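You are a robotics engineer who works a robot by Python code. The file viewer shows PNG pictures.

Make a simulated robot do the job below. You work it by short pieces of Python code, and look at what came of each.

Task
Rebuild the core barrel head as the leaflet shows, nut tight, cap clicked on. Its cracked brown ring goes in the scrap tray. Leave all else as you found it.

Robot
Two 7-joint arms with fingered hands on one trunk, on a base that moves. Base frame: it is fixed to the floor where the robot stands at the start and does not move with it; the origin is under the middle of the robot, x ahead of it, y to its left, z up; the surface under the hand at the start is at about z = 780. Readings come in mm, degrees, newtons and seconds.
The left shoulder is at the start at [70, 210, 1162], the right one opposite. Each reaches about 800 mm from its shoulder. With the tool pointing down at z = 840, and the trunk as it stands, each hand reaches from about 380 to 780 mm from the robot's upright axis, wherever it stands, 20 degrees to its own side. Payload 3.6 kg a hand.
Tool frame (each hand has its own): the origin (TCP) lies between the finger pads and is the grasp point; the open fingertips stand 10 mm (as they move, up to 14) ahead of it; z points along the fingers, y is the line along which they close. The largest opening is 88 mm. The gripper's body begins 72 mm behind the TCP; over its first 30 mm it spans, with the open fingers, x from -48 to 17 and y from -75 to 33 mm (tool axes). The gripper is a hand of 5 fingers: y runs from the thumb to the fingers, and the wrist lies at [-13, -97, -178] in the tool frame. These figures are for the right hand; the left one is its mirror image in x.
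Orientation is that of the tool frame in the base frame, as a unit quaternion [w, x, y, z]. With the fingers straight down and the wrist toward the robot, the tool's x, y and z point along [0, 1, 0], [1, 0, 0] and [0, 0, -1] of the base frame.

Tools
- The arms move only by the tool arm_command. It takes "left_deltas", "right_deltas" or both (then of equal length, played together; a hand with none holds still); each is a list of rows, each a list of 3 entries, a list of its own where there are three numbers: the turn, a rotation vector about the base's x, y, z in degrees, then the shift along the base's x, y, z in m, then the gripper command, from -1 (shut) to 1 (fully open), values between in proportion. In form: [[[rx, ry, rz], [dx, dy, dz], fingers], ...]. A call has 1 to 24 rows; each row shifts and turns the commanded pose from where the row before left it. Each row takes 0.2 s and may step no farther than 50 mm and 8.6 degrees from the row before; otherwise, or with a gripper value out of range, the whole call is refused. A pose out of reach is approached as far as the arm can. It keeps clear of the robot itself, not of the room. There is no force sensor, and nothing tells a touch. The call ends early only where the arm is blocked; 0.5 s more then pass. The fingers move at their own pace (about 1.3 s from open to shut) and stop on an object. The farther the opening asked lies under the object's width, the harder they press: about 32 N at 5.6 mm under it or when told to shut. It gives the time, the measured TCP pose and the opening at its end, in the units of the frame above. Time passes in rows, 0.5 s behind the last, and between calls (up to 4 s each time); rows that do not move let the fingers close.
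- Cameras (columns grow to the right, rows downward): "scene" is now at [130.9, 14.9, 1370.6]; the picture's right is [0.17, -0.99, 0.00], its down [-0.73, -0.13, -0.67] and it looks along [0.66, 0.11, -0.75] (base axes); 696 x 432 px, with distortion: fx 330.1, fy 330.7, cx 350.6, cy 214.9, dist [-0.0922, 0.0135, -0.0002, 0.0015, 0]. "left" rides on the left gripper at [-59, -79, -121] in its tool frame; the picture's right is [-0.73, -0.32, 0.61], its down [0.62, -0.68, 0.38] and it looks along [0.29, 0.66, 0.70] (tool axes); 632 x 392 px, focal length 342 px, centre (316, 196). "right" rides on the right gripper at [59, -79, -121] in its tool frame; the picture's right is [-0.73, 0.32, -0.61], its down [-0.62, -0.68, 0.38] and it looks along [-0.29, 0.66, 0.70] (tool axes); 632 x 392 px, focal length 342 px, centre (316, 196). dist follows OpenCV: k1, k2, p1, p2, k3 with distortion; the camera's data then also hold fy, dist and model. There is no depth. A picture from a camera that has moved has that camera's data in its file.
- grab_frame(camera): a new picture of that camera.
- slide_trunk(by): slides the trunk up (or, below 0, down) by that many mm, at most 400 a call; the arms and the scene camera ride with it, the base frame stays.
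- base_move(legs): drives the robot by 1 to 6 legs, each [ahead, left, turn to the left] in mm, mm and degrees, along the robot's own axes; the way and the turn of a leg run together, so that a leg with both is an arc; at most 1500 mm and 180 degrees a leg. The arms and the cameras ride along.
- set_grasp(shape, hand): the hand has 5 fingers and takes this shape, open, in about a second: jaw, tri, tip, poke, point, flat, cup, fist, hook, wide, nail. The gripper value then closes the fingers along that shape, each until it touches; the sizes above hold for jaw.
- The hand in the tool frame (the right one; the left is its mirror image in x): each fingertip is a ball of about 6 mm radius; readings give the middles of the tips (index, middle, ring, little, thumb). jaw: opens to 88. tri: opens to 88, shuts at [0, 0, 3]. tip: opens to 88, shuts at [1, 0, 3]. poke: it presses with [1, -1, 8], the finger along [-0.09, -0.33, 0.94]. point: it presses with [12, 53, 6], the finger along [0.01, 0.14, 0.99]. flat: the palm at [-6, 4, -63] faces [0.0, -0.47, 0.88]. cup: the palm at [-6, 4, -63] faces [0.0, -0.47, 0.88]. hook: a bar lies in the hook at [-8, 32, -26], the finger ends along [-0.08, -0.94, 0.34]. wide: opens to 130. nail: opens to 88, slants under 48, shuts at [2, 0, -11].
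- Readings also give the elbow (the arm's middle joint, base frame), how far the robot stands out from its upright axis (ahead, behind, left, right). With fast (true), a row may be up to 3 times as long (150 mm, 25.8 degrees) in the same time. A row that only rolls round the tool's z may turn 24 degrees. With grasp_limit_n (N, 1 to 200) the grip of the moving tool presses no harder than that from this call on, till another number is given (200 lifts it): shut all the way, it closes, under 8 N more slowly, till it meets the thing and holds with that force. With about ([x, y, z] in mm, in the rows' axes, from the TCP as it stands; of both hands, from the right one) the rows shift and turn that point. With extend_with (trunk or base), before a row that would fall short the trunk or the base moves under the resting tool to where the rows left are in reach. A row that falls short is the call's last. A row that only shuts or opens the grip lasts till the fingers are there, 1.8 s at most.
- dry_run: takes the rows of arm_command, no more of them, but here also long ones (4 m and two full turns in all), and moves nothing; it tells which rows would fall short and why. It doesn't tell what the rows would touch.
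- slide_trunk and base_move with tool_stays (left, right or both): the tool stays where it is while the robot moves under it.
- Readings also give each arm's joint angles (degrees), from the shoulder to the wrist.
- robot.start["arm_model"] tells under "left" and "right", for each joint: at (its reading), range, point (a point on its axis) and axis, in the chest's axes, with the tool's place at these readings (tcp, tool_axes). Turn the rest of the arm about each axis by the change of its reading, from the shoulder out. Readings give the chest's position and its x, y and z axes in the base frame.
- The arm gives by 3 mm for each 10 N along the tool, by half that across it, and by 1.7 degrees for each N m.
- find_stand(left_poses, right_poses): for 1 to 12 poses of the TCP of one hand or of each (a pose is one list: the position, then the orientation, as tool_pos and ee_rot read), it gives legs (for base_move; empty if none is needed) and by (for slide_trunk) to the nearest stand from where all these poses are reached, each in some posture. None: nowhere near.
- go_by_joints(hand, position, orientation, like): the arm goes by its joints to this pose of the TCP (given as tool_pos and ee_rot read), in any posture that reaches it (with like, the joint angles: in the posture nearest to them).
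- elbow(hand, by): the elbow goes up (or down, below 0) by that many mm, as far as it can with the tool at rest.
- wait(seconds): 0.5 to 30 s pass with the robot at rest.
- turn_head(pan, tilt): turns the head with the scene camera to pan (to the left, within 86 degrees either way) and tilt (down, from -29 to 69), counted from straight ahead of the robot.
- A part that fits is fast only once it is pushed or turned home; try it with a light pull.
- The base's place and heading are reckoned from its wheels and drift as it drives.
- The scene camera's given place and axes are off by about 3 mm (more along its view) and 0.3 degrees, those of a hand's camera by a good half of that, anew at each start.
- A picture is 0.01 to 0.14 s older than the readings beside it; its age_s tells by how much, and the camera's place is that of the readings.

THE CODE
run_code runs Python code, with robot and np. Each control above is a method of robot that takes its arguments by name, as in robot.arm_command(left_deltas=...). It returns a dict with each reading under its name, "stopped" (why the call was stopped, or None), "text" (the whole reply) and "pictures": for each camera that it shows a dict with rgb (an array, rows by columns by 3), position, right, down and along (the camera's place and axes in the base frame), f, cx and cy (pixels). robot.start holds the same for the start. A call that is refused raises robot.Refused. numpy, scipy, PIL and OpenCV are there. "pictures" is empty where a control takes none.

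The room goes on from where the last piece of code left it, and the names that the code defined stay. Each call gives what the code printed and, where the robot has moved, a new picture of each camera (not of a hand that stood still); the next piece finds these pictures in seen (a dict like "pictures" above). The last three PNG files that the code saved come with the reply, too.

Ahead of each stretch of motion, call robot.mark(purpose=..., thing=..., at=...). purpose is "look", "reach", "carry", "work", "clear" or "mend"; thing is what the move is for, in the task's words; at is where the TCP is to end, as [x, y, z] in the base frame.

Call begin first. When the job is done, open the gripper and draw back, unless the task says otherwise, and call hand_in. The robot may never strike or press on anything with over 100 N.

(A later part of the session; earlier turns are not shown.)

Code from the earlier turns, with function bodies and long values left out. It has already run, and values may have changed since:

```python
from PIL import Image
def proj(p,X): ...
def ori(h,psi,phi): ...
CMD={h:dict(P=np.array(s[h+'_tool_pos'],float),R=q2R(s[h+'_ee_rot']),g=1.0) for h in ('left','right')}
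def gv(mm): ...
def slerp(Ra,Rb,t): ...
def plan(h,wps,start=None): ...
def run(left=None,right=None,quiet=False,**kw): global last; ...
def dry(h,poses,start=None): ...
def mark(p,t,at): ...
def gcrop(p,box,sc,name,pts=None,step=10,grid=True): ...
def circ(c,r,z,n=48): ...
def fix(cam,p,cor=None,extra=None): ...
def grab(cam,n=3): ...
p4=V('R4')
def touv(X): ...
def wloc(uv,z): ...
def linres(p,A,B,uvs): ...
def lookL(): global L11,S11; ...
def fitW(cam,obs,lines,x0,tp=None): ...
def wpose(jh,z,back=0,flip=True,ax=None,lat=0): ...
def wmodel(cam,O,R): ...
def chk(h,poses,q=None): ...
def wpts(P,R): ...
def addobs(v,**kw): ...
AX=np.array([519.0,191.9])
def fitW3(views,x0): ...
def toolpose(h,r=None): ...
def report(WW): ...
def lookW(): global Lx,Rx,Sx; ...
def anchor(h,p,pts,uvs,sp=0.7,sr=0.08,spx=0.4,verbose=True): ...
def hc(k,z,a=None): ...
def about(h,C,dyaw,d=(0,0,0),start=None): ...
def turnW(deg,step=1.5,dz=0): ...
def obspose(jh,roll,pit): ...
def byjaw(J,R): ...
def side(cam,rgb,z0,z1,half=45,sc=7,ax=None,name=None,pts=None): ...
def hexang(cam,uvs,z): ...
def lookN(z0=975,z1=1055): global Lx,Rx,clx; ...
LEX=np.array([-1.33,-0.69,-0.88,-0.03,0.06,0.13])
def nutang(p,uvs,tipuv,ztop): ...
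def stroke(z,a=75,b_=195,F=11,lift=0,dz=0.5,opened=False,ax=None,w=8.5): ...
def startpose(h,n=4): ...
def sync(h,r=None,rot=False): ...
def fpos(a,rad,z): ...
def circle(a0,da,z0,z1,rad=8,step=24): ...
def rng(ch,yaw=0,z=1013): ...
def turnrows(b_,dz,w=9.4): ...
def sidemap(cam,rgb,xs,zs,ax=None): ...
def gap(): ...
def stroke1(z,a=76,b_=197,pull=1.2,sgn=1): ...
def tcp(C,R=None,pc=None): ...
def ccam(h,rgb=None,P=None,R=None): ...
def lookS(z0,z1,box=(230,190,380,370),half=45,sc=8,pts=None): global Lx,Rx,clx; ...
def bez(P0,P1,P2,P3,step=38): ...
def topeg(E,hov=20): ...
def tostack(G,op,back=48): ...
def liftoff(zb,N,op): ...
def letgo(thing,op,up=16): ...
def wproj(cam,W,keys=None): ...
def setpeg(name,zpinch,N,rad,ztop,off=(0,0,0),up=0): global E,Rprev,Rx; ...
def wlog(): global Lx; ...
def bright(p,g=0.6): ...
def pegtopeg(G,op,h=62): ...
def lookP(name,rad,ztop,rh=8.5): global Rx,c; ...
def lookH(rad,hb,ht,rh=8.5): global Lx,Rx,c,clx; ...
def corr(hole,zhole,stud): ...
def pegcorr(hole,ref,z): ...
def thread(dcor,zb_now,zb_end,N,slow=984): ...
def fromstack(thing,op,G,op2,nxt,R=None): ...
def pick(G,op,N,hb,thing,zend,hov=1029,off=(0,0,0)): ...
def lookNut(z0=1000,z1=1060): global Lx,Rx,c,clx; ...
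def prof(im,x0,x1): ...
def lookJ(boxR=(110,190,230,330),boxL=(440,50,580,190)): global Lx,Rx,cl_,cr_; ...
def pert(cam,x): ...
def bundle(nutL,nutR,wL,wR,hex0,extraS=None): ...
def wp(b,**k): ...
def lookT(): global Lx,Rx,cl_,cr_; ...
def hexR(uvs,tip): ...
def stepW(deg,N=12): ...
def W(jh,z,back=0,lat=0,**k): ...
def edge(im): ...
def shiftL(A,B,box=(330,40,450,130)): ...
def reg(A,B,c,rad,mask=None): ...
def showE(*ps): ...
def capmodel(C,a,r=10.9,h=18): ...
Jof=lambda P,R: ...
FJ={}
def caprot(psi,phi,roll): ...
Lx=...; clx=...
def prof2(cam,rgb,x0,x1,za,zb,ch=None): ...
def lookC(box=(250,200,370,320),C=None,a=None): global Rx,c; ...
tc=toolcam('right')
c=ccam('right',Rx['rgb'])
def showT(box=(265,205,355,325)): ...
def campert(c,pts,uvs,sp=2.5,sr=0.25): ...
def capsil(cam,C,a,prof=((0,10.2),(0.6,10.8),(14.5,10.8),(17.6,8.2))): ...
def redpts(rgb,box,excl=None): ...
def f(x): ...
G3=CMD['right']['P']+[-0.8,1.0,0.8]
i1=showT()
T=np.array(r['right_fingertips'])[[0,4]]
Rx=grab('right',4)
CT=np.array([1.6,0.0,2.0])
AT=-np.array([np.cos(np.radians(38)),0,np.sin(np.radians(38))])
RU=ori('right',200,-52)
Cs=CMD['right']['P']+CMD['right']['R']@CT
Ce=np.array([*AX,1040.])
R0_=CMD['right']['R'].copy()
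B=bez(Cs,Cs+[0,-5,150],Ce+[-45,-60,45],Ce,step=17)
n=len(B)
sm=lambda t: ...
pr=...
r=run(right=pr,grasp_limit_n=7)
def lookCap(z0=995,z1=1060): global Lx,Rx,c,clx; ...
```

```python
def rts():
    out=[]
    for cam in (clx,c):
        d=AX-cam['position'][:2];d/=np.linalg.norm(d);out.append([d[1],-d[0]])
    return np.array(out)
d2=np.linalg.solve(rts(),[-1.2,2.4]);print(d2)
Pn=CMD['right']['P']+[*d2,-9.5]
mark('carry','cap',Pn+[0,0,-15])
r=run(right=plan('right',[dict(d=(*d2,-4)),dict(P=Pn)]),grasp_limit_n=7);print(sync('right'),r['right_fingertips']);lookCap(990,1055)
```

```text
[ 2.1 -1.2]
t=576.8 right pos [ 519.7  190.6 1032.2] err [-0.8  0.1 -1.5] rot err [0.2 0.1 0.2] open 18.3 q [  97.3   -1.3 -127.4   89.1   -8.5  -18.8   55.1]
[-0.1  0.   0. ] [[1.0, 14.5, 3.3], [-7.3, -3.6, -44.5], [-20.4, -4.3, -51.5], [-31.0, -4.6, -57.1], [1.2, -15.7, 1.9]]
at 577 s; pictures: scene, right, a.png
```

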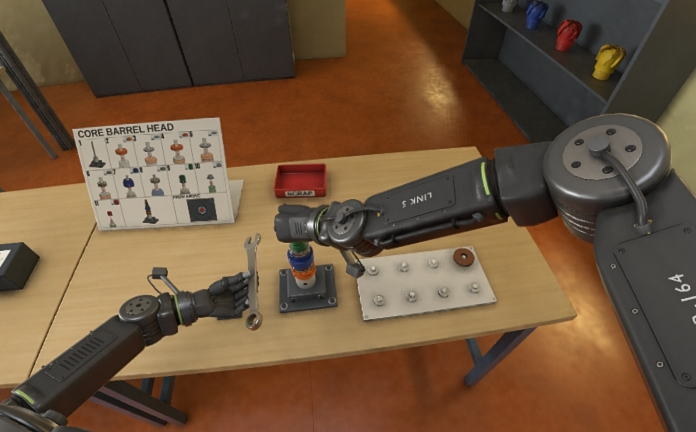

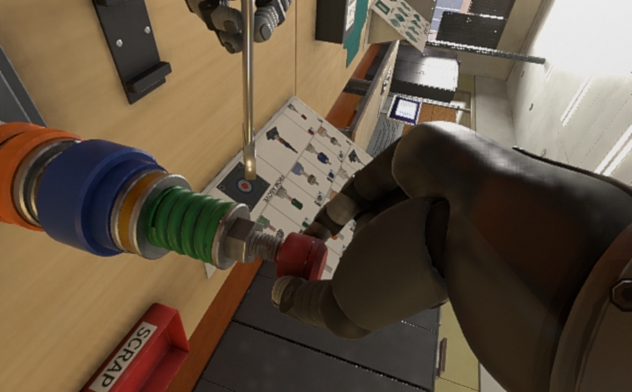

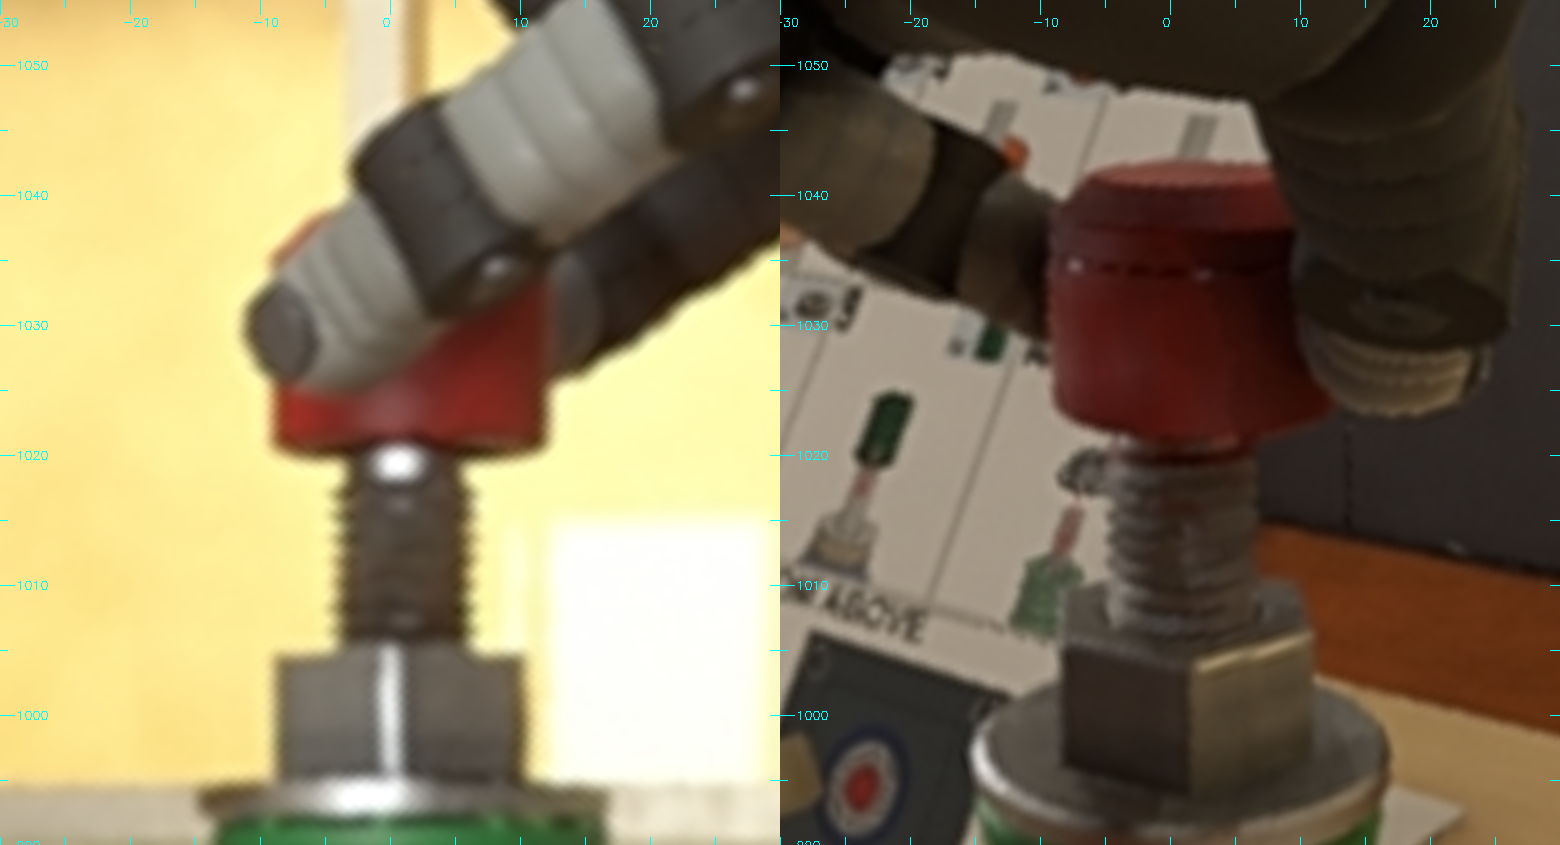

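```python
d2=np.linalg.solve(rts(),[-0.6,-0.6]);print(d2)
Pn=CMD['right']['P']+[*d2,-11]
mark('carry','cap',Pn)
r=run(right=plan('right',[dict(d=(*d2,-1)),dict(P=Pn,v=3.4)]),grasp_limit_n=7);print(sync('right'),r['right_fingertips']);lookCap(990,1055)
```

```text
[0.1 1.1]
t=578.0 right pos [ 519.6  192.6 1022.4] err [-0.9  1.  -0.3] rot err [0.2 0.1 0.2] open 18.4 q [  95.4   -1.5 -127.2   87.5   -9.4  -18.6   54.6]
[-0.1  0.2 -0.1] [[1.0, 14.5, 3.3], [-7.3, -3.6, -44.5], [-20.4, -4.3, -51.5], [-31.6, -5.0, -56.0], [0.9, -14.9, 1.0]]
at 578 s; pictures: scene, right, a.png
```

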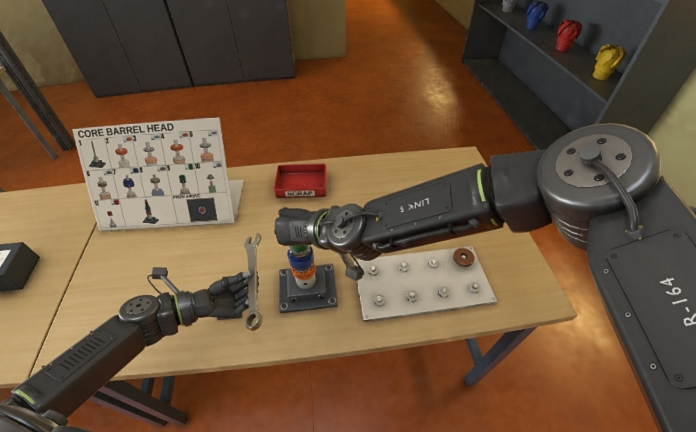

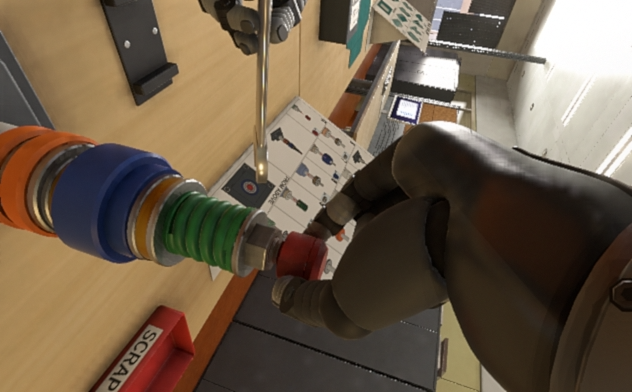

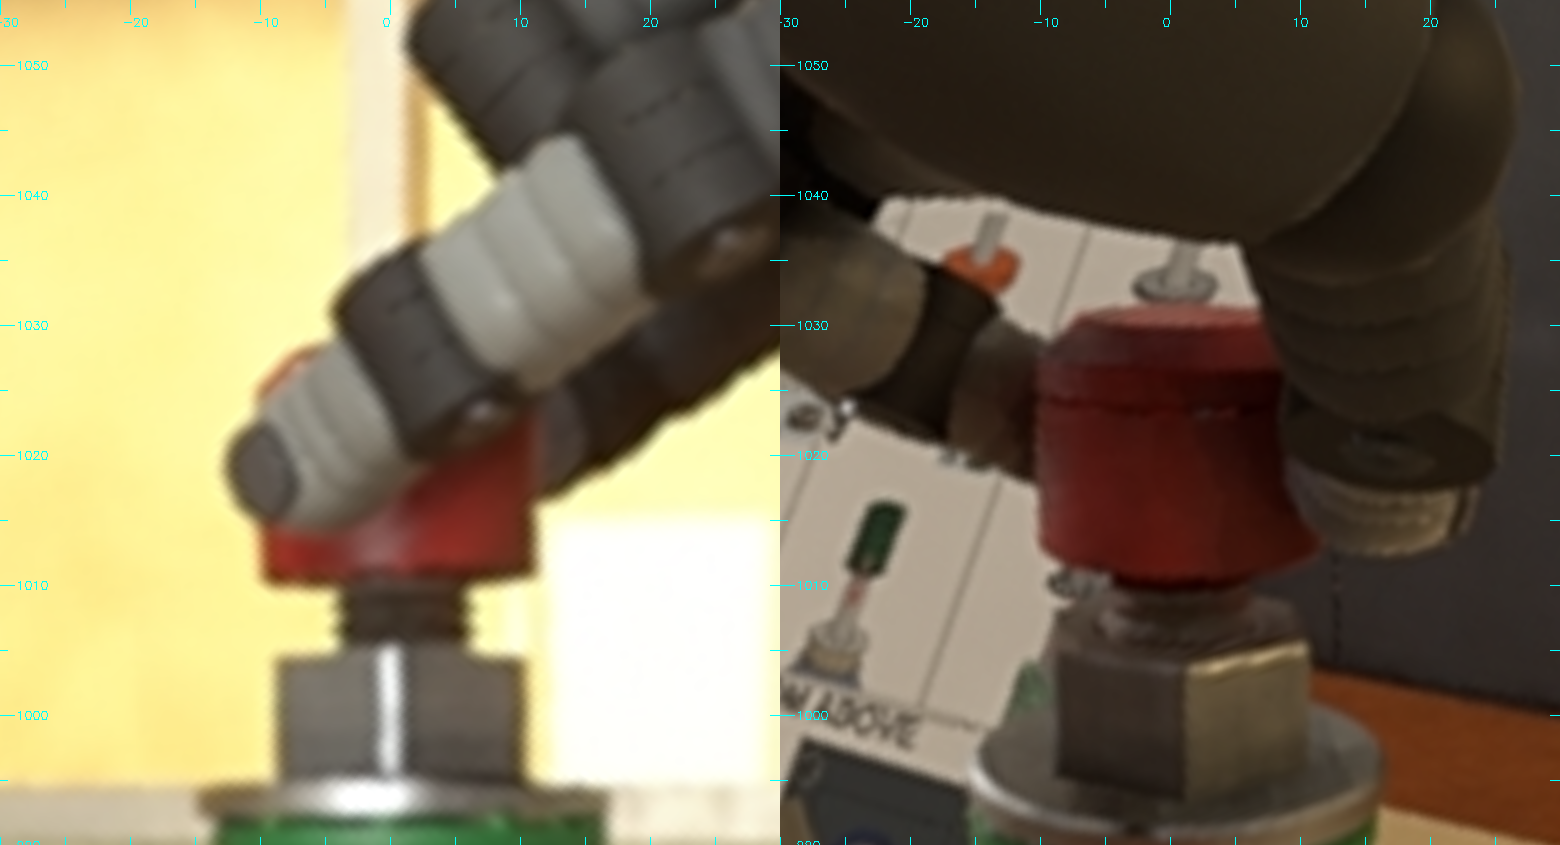

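```python
Pn=CMD['right']['P']+[0,-0.2,-7.5]
mark('work','cap, onto the stud',Pn)
r=run(right=plan('right',[dict(P=Pn,v=2.5)]),grasp_limit_n=9);print(sync('right'),r['right_fingertips']);lookCap(990,1055)
```

```text
t=579.4 right pos [ 521.5  191.4 1016.4] err [ 1.1 -0.2  1.3] rot err [0.3 0.1 0.1] open 18.2 q [  94.1   -1.5 -127.    86.7  -10.2  -18.6   54.2]
[ 0.2 -0.3 -0.1] [[-0.2, 13.0, 3.4], [-7.0, -1.4, -48.9], [-21.4, -4.0, -54.2], [-30.3, -4.2, -58.9], [-0.8, -13.6, 1.9]]
at 579 s; pictures: scene, right, a.png
```

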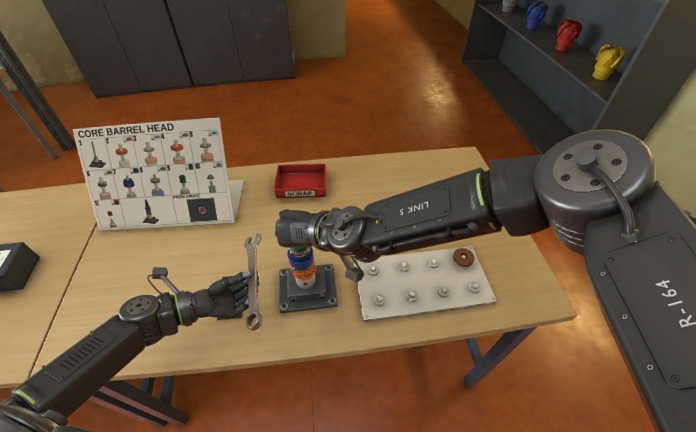

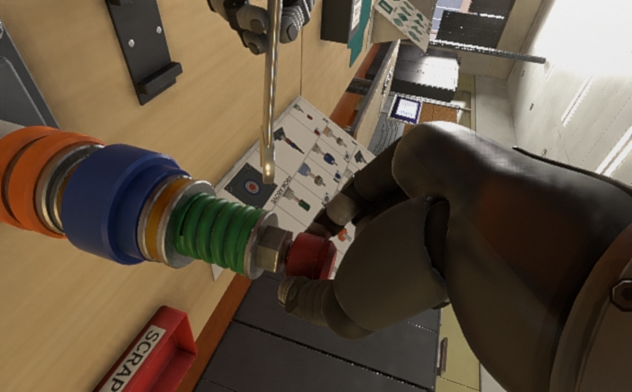

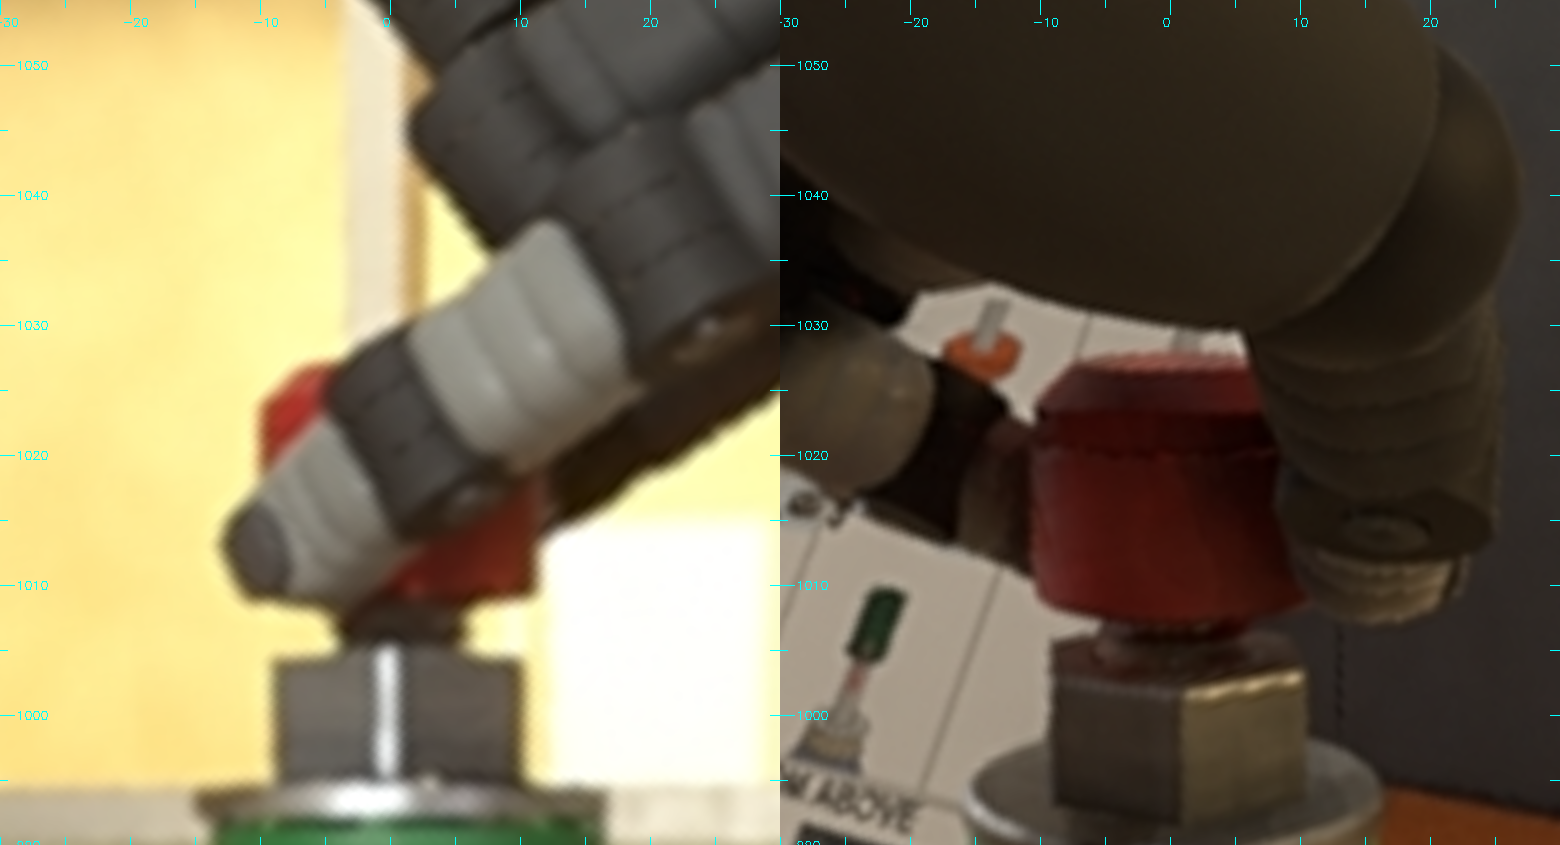

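```python
RP=ori('right',185,-5);P0=CMD['right']['P'].copy();R0_=CMD['right']['R'].copy()
HP=tcp((*AX,1041.5),RP)
pr=plan('right',[dict(g=gv(30)),dict(P=P0+[0,0,8],R=slerp(R0_,RP,.1)),dict(P=HP+[0,0,2],R=slerp(R0_,RP,.75)),dict(P=HP+[0,0,1],R=RP,g=gv(12)),dict(P=HP,g=-1),dict(g=-1)])
print(len(pr));rr=dry('right',pr)
mark('work','cap: press it home',tcp((*AX,1028),RP))
r=run(right=pr,grasp_limit_n=12);print(sync('right'),r['right_fingertips']);lookCap(995,1060)
```

```text
10
every row is in reach
right fingertips at the last pose, as now bent (base frame): [[518.0, 205.0, 1041.0], [522.0, 190.0, 1093.0], [535.0, 190.0, 1100.0], [545.0, 190.0, 1105.0], [521.0, 179.0, 1042.0]]
t=583.7 right pos [ 517.4  192.4 1043.4] err [-1.4  0.2 -1. ] rot err [0.3 0.2 0.1] open 0.2 q [ 108.9  -19.9 -146.2   59.3   13.8   32.6   98.3]
[-0.3  0.7  0.4] [[3.3, 0.7, 2.7], [-6.7, -3.8, -42.7], [-21.6, -6.4, -50.1], [-30.2, -7.2, -54.0], [-2.3, -4.4, 2.1]]
at 584 s; pictures: scene, right, a.png
```

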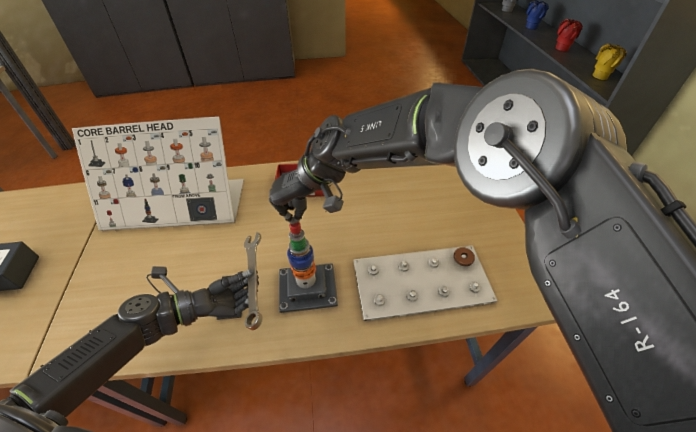

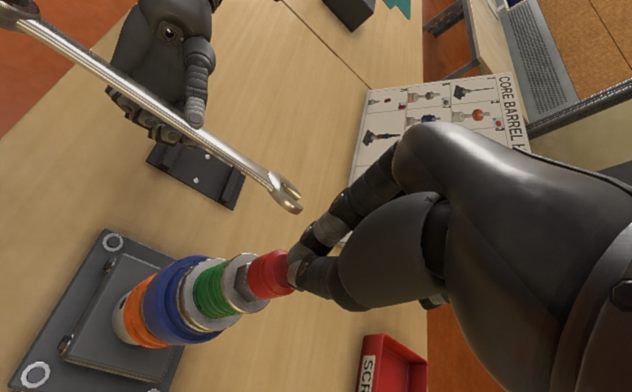

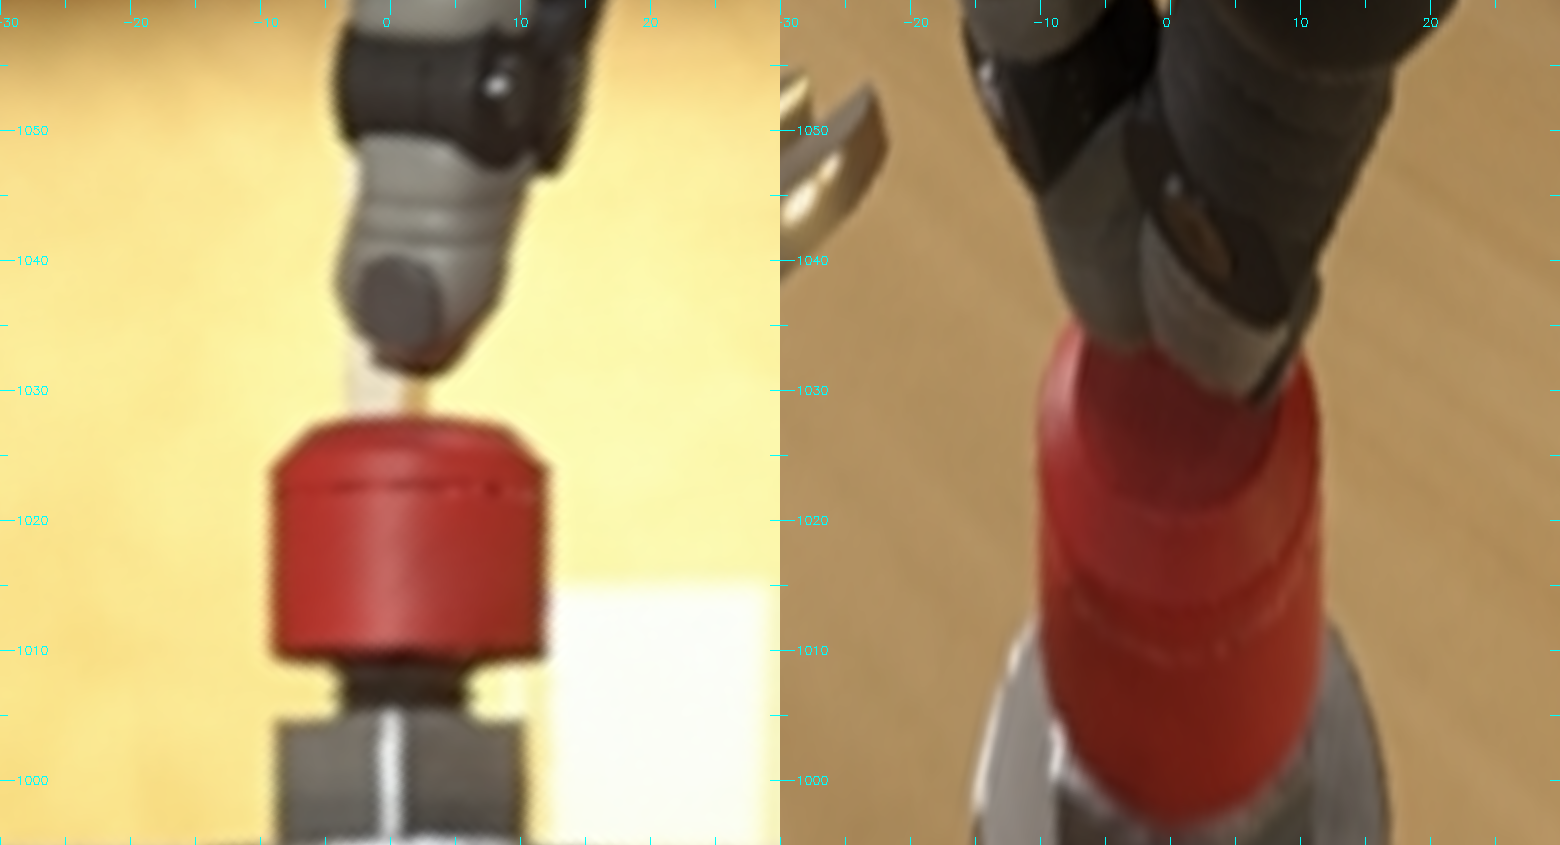

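```python
d2=np.linalg.solve(rts(),[0,-1.8]);print(d2)
Pn=CMD['right']['P']+[*d2,-12.5]
pr=plan('right',[dict(d=(*d2,-2.5)),dict(P=Pn,v=2.5)]);rr=dry('right',pr)
mark('work','cap: press it home',Pn)
r=run(right=pr,grasp_limit_n=10);print(sync('right'),r['right_fingertips']);lookCap(995,1060)
```

```text
[-1.   1.7]
every row is in reach
right fingertips at the last pose, as now bent (base frame): [[515.0, 196.0, 1028.0], [521.0, 191.0, 1077.0], [535.0, 189.0, 1084.0], [543.0, 189.0, 1089.0], [520.0, 190.0, 1030.0]]
t=585.5 right pos [ 516.1  195.1 1037.8] err [-1.5  0.5  5.5] rot err [ 0.5 -0.  -0. ] open 0.2 q [ 105.6  -17.8 -140.9   57.8    1.6   32.1  105.2]
[ 0.4 -0.7 -0.2] [[2.3, 3.0, 3.8], [-6.7, -3.8, -42.7], [-21.5, -5.8, -50.1], [-30.1, -6.0, -55.1], [-3.3, -3.1, 2.0]]
at 589 s; pictures: scene, right, a.png
```

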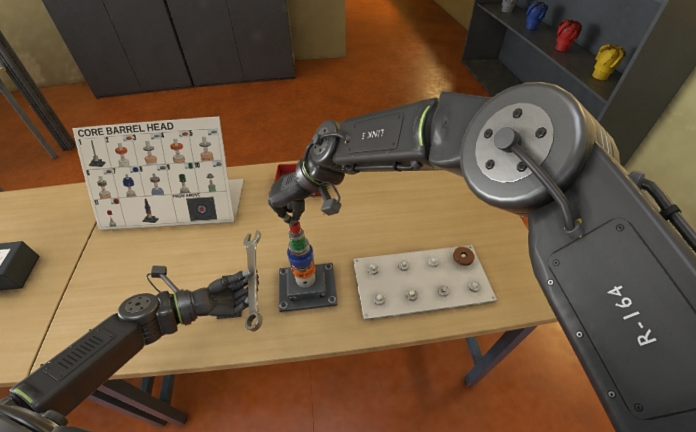

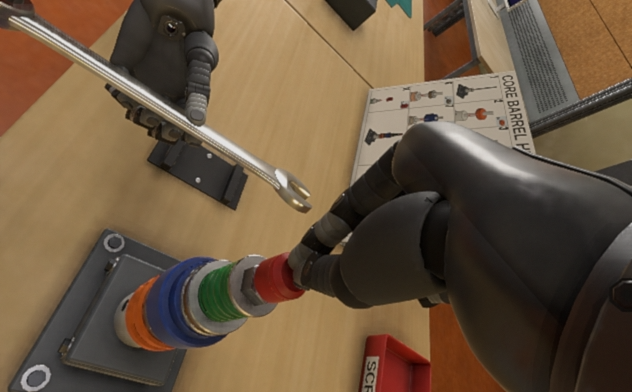

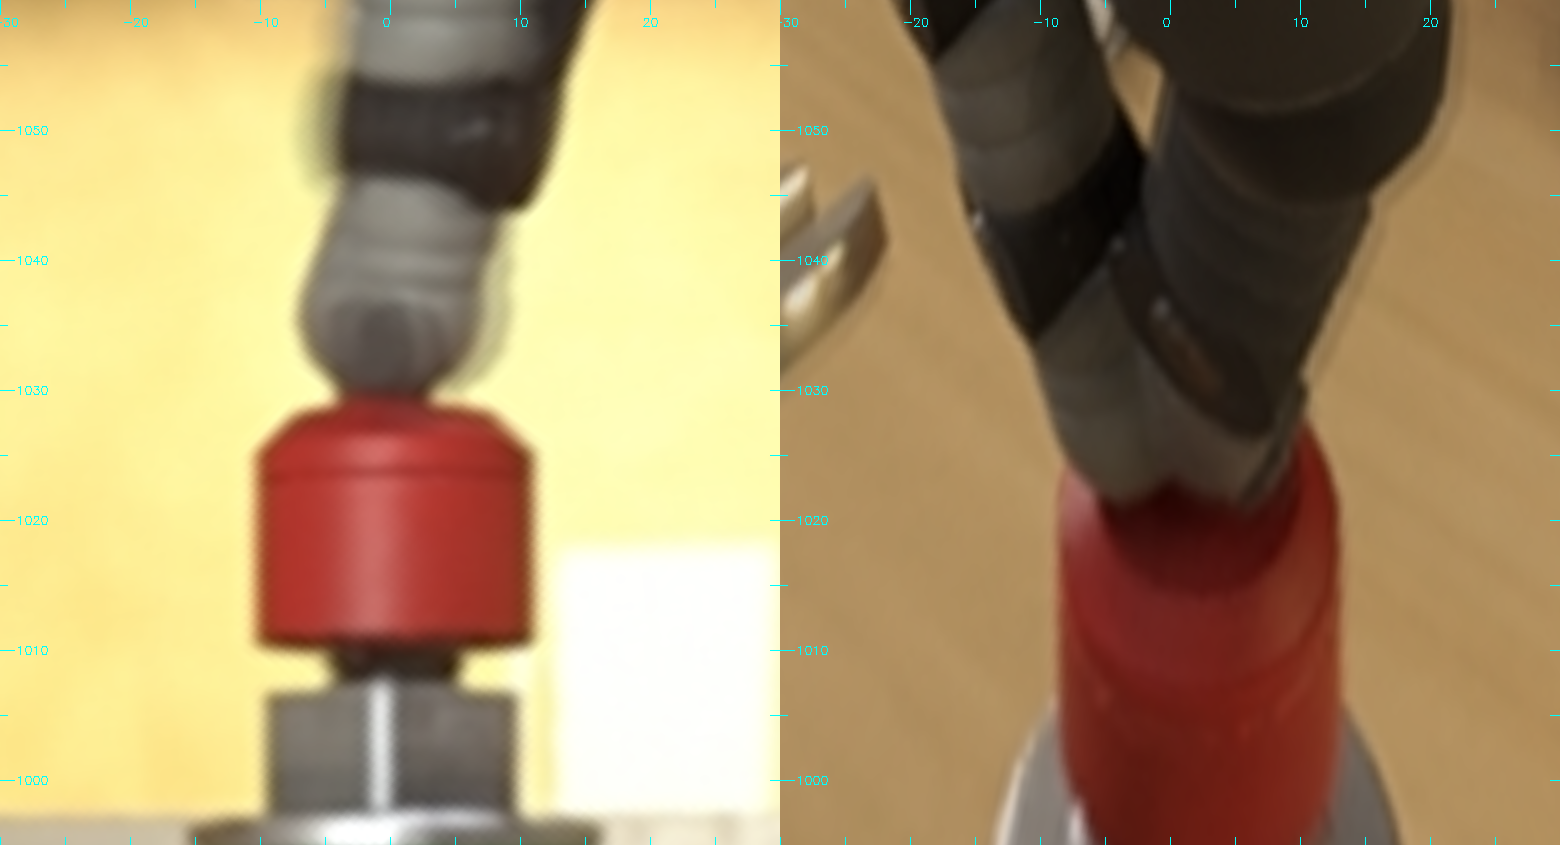

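```python
Pn=CMD['right']['P']+[0,0,-5]
r=run(right=plan('right',[dict(P=Pn,v=2.5)]),grasp_limit_n=8);print(r['right_fingertips'])
Lx=grab('left',1);Rx=grab('right',1);clx=fix('left',Lx,extra=LEX);c=ccam('right',Rx['rgb'])
Image.fromarray(np.hstack([side(clx,Lx['rgb'],995,1060,30,13),side(c,Rx['rgb'],995,1060,30,13)])).save('a.png')
```

```text
t=589.6 right pos [ 516.6  192.4 1037.1] err [-1.4 -1.5 10. ] rot err [ 0.5 -0.3 -0.2] open 0.2 q [ 104.6  -17.3 -139.5   57.4   -1.7   32.1  106.9]
[[3.3, -1.5, 2.1], [-7.0, -2.9, -46.0], [-21.1, -4.8, -51.9], [-31.7, -6.3, -56.8], [-5.4, -1.1, 1.3]]
at 590 s; pictures: scene, a.png
```

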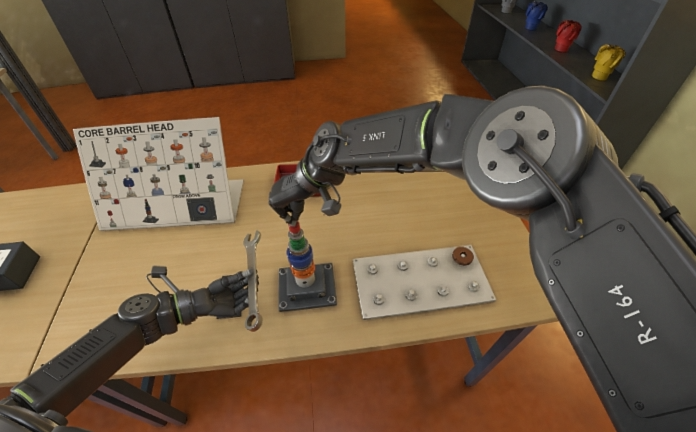

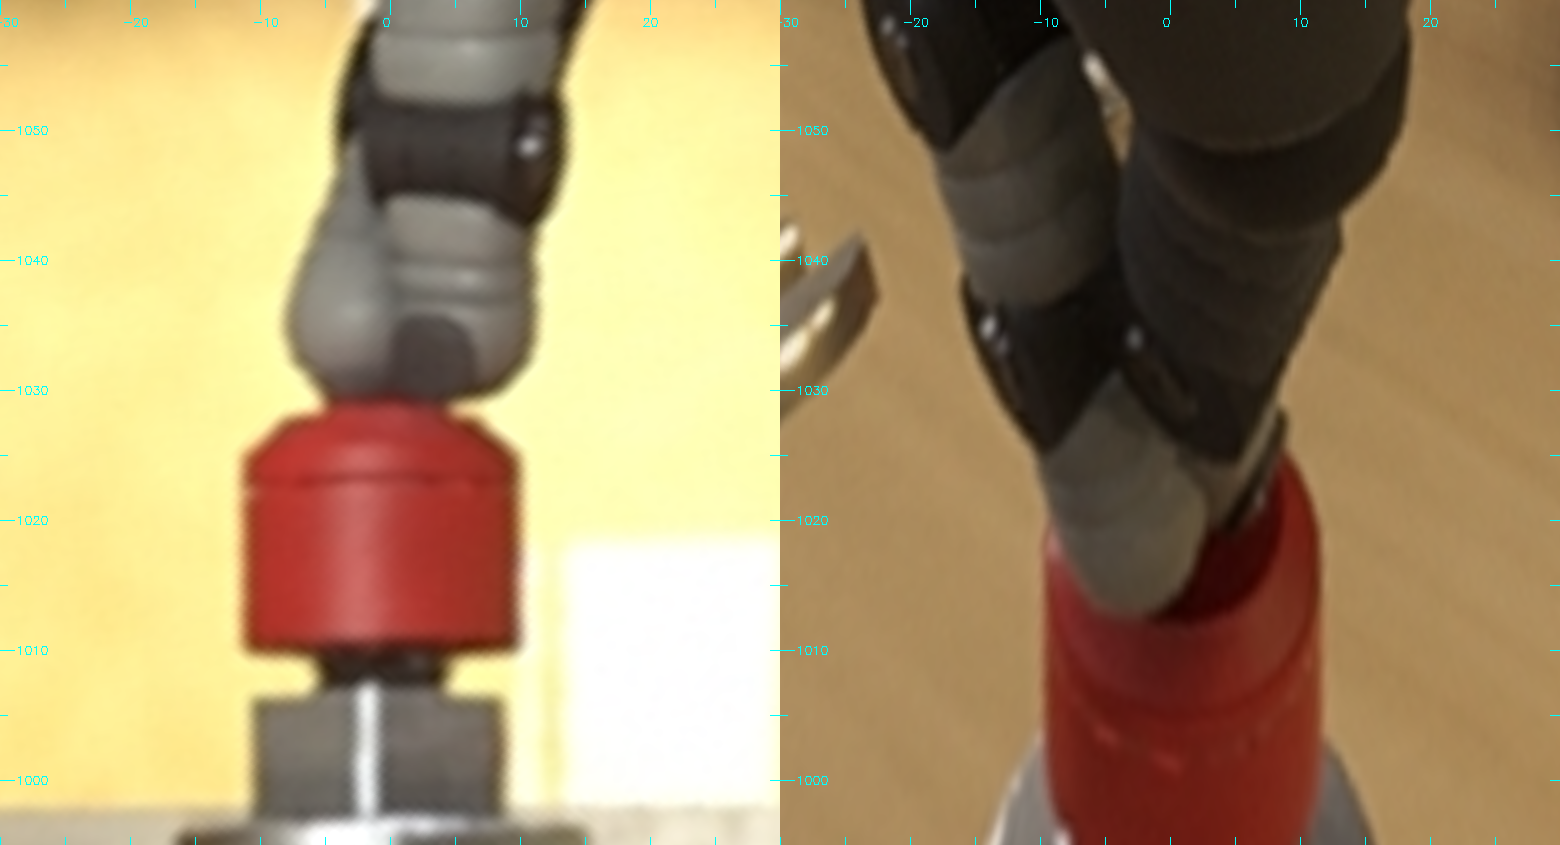

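```python
ims=[]
for k in ('p4','fR3','R0','fL0'):
    p=globals()[k];ims.append(side(p,p['rgb'],985,1040,24,10));print(k,p['position'],np.degrees(np.arctan2(p['position'][2]-1010,np.linalg.norm(p['position'][:2]-AX))),proj(p,np.array([[*AX,1010]])))
Image.fromarray(np.hstack(ims)).save('a.png')
def hexring(z,h0): return np.array([[AX[0]+10.95*np.cos(a),AX[1]+10.95*np.sin(a),z] for a in np.radians(h0+60*np.arange(6))])
gcrop(p4,(235,215,345,325),10,'b.png',[proj(p4,hexring(1007.8,18.3)),proj(p4,hexring(998.3,18.3)),proj(p4,circ(AX,10.8,1007.8,36)),proj(p4,circ(AX,8.2,1025.7,24)),proj(p4,circ(AX,15.8,997,40))],step=5)
```

```text
p4 [ 422.9  203.5 1135.7] 52.412530288019255 [[295.1 266.2]]
fR3 [ 419.5  201.4 1186.4] 60.47534821962457 [[247.1 281.5]]
R0 [ 487.9   31.5 1209.7] 50.71123433991835 [[-373.5   59.4]]
fL0 [ 320.   278.6 1198. ] 40.89867017246031 [[479.2  25.2]]
at 590 s; pictures: a.png, b.png
```

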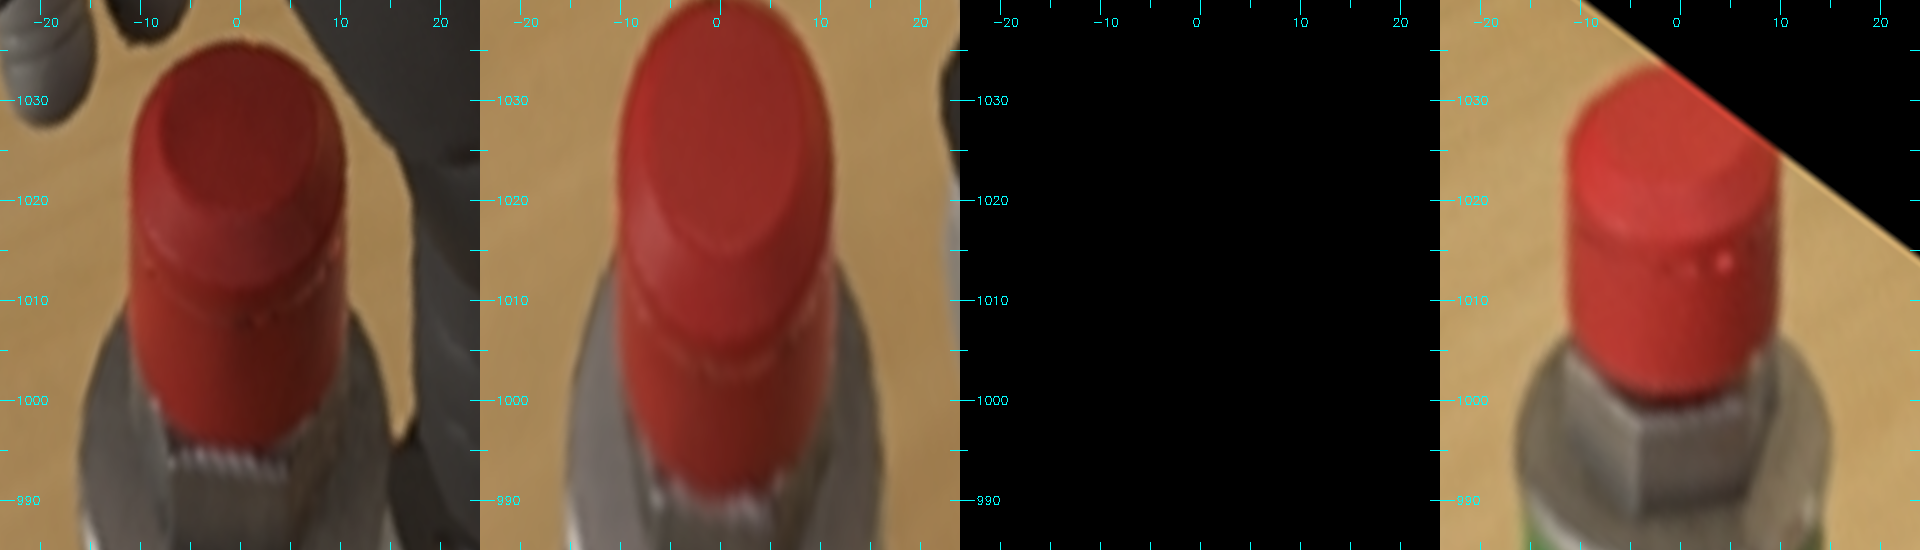

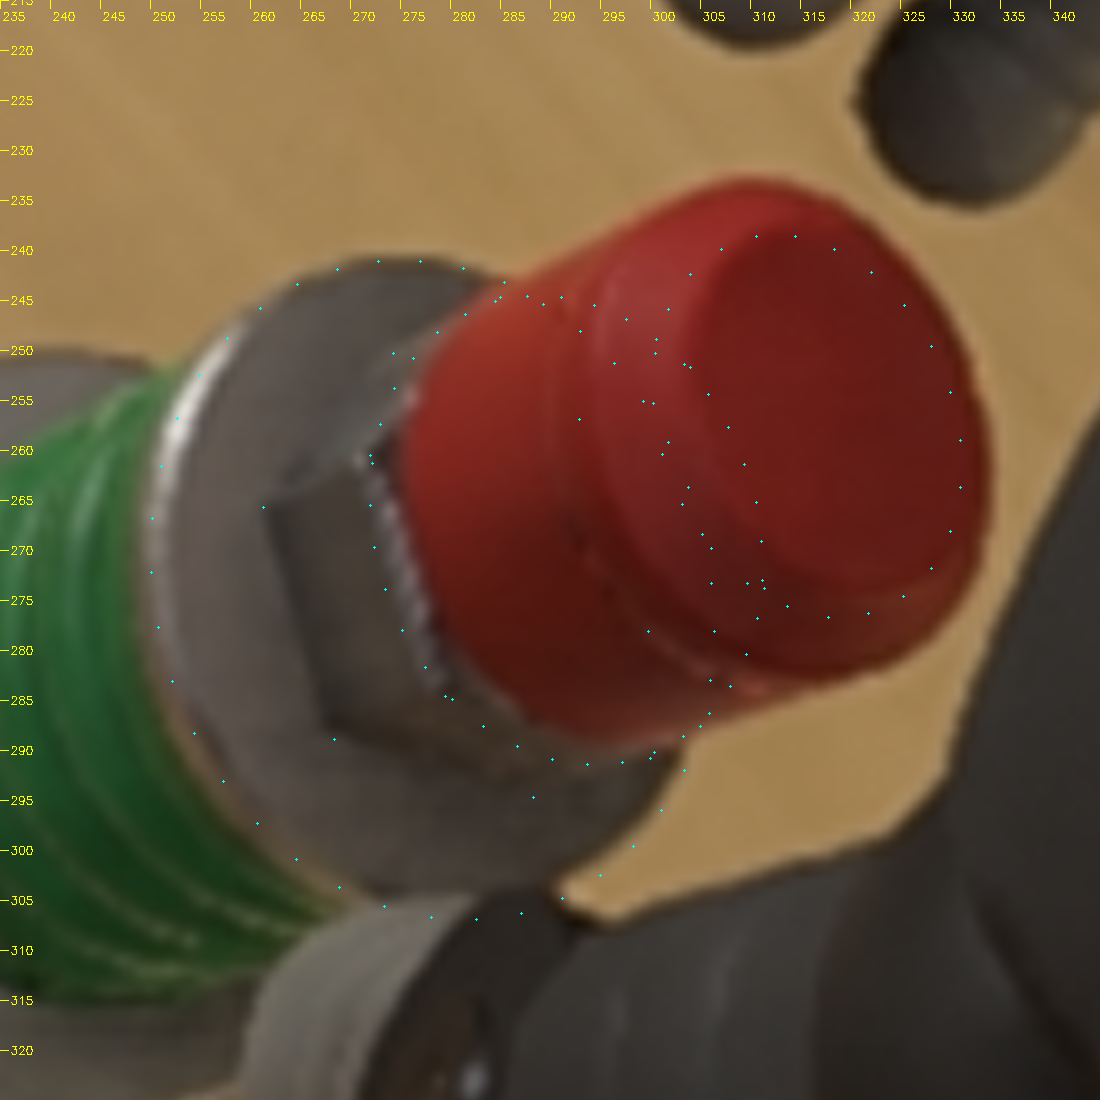

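```python
P0=CMD['right']['P'].copy();GP=tcp((*AX,1018.5),RP)
pr=plan('right',[dict(d=(0,0,17),v=9),dict(g=gv(30))]);rr=dry('right',pr+plan('right',[dict(P=GP,v=10)],start=dict(P=pr[-1][0],R=RP,g=gv(30))))
mark('work','cap: light pull check',GP)
r=run(right=pr,grasp_limit_n=2.5);print(sync('right'),r['right_fingertips']);lookCap(995,1060)
LK0=Lx;RK0=Rx
gcrop(Rx,(215,215,325,325),10,'b.png',[proj(c,hexring(1007.5,54)),proj(c,hexring(998.0,54)),proj(c,circ(AX,10.8,1007.8,36)),proj(c,circ(AX,8.2,1025.7,24)),proj(c,circ(AX,15.8,996.7,40))],step=5)
```

```text
every row is in reach
right fingertips at the last pose, as now bent (base frame): [[516.0, 191.0, 1018.0], [522.0, 189.0, 1067.0], [535.0, 188.0, 1074.0], [545.0, 188.0, 1080.0], [524.0, 192.0, 1019.0]]
t=591.2 right pos [ 517.4  193.5 1044. ] err [-0.6 -0.4 -0.1] rot err [0.3 0.3 0.1] open 30.2 q [ 104.2  -15.4 -135.9   58.7   -8.5   32.2  110.9]
[-0.1 -0.  -0.5] [[0.4, 21.2, 3.0], [-6.8, -3.2, -39.9], [-20.6, -6.3, -46.5], [-30.2, -6.4, -52.0], [-0.6, -21.4, 2.1]]
at 591 s; pictures: scene, right, a.png, b.png
```

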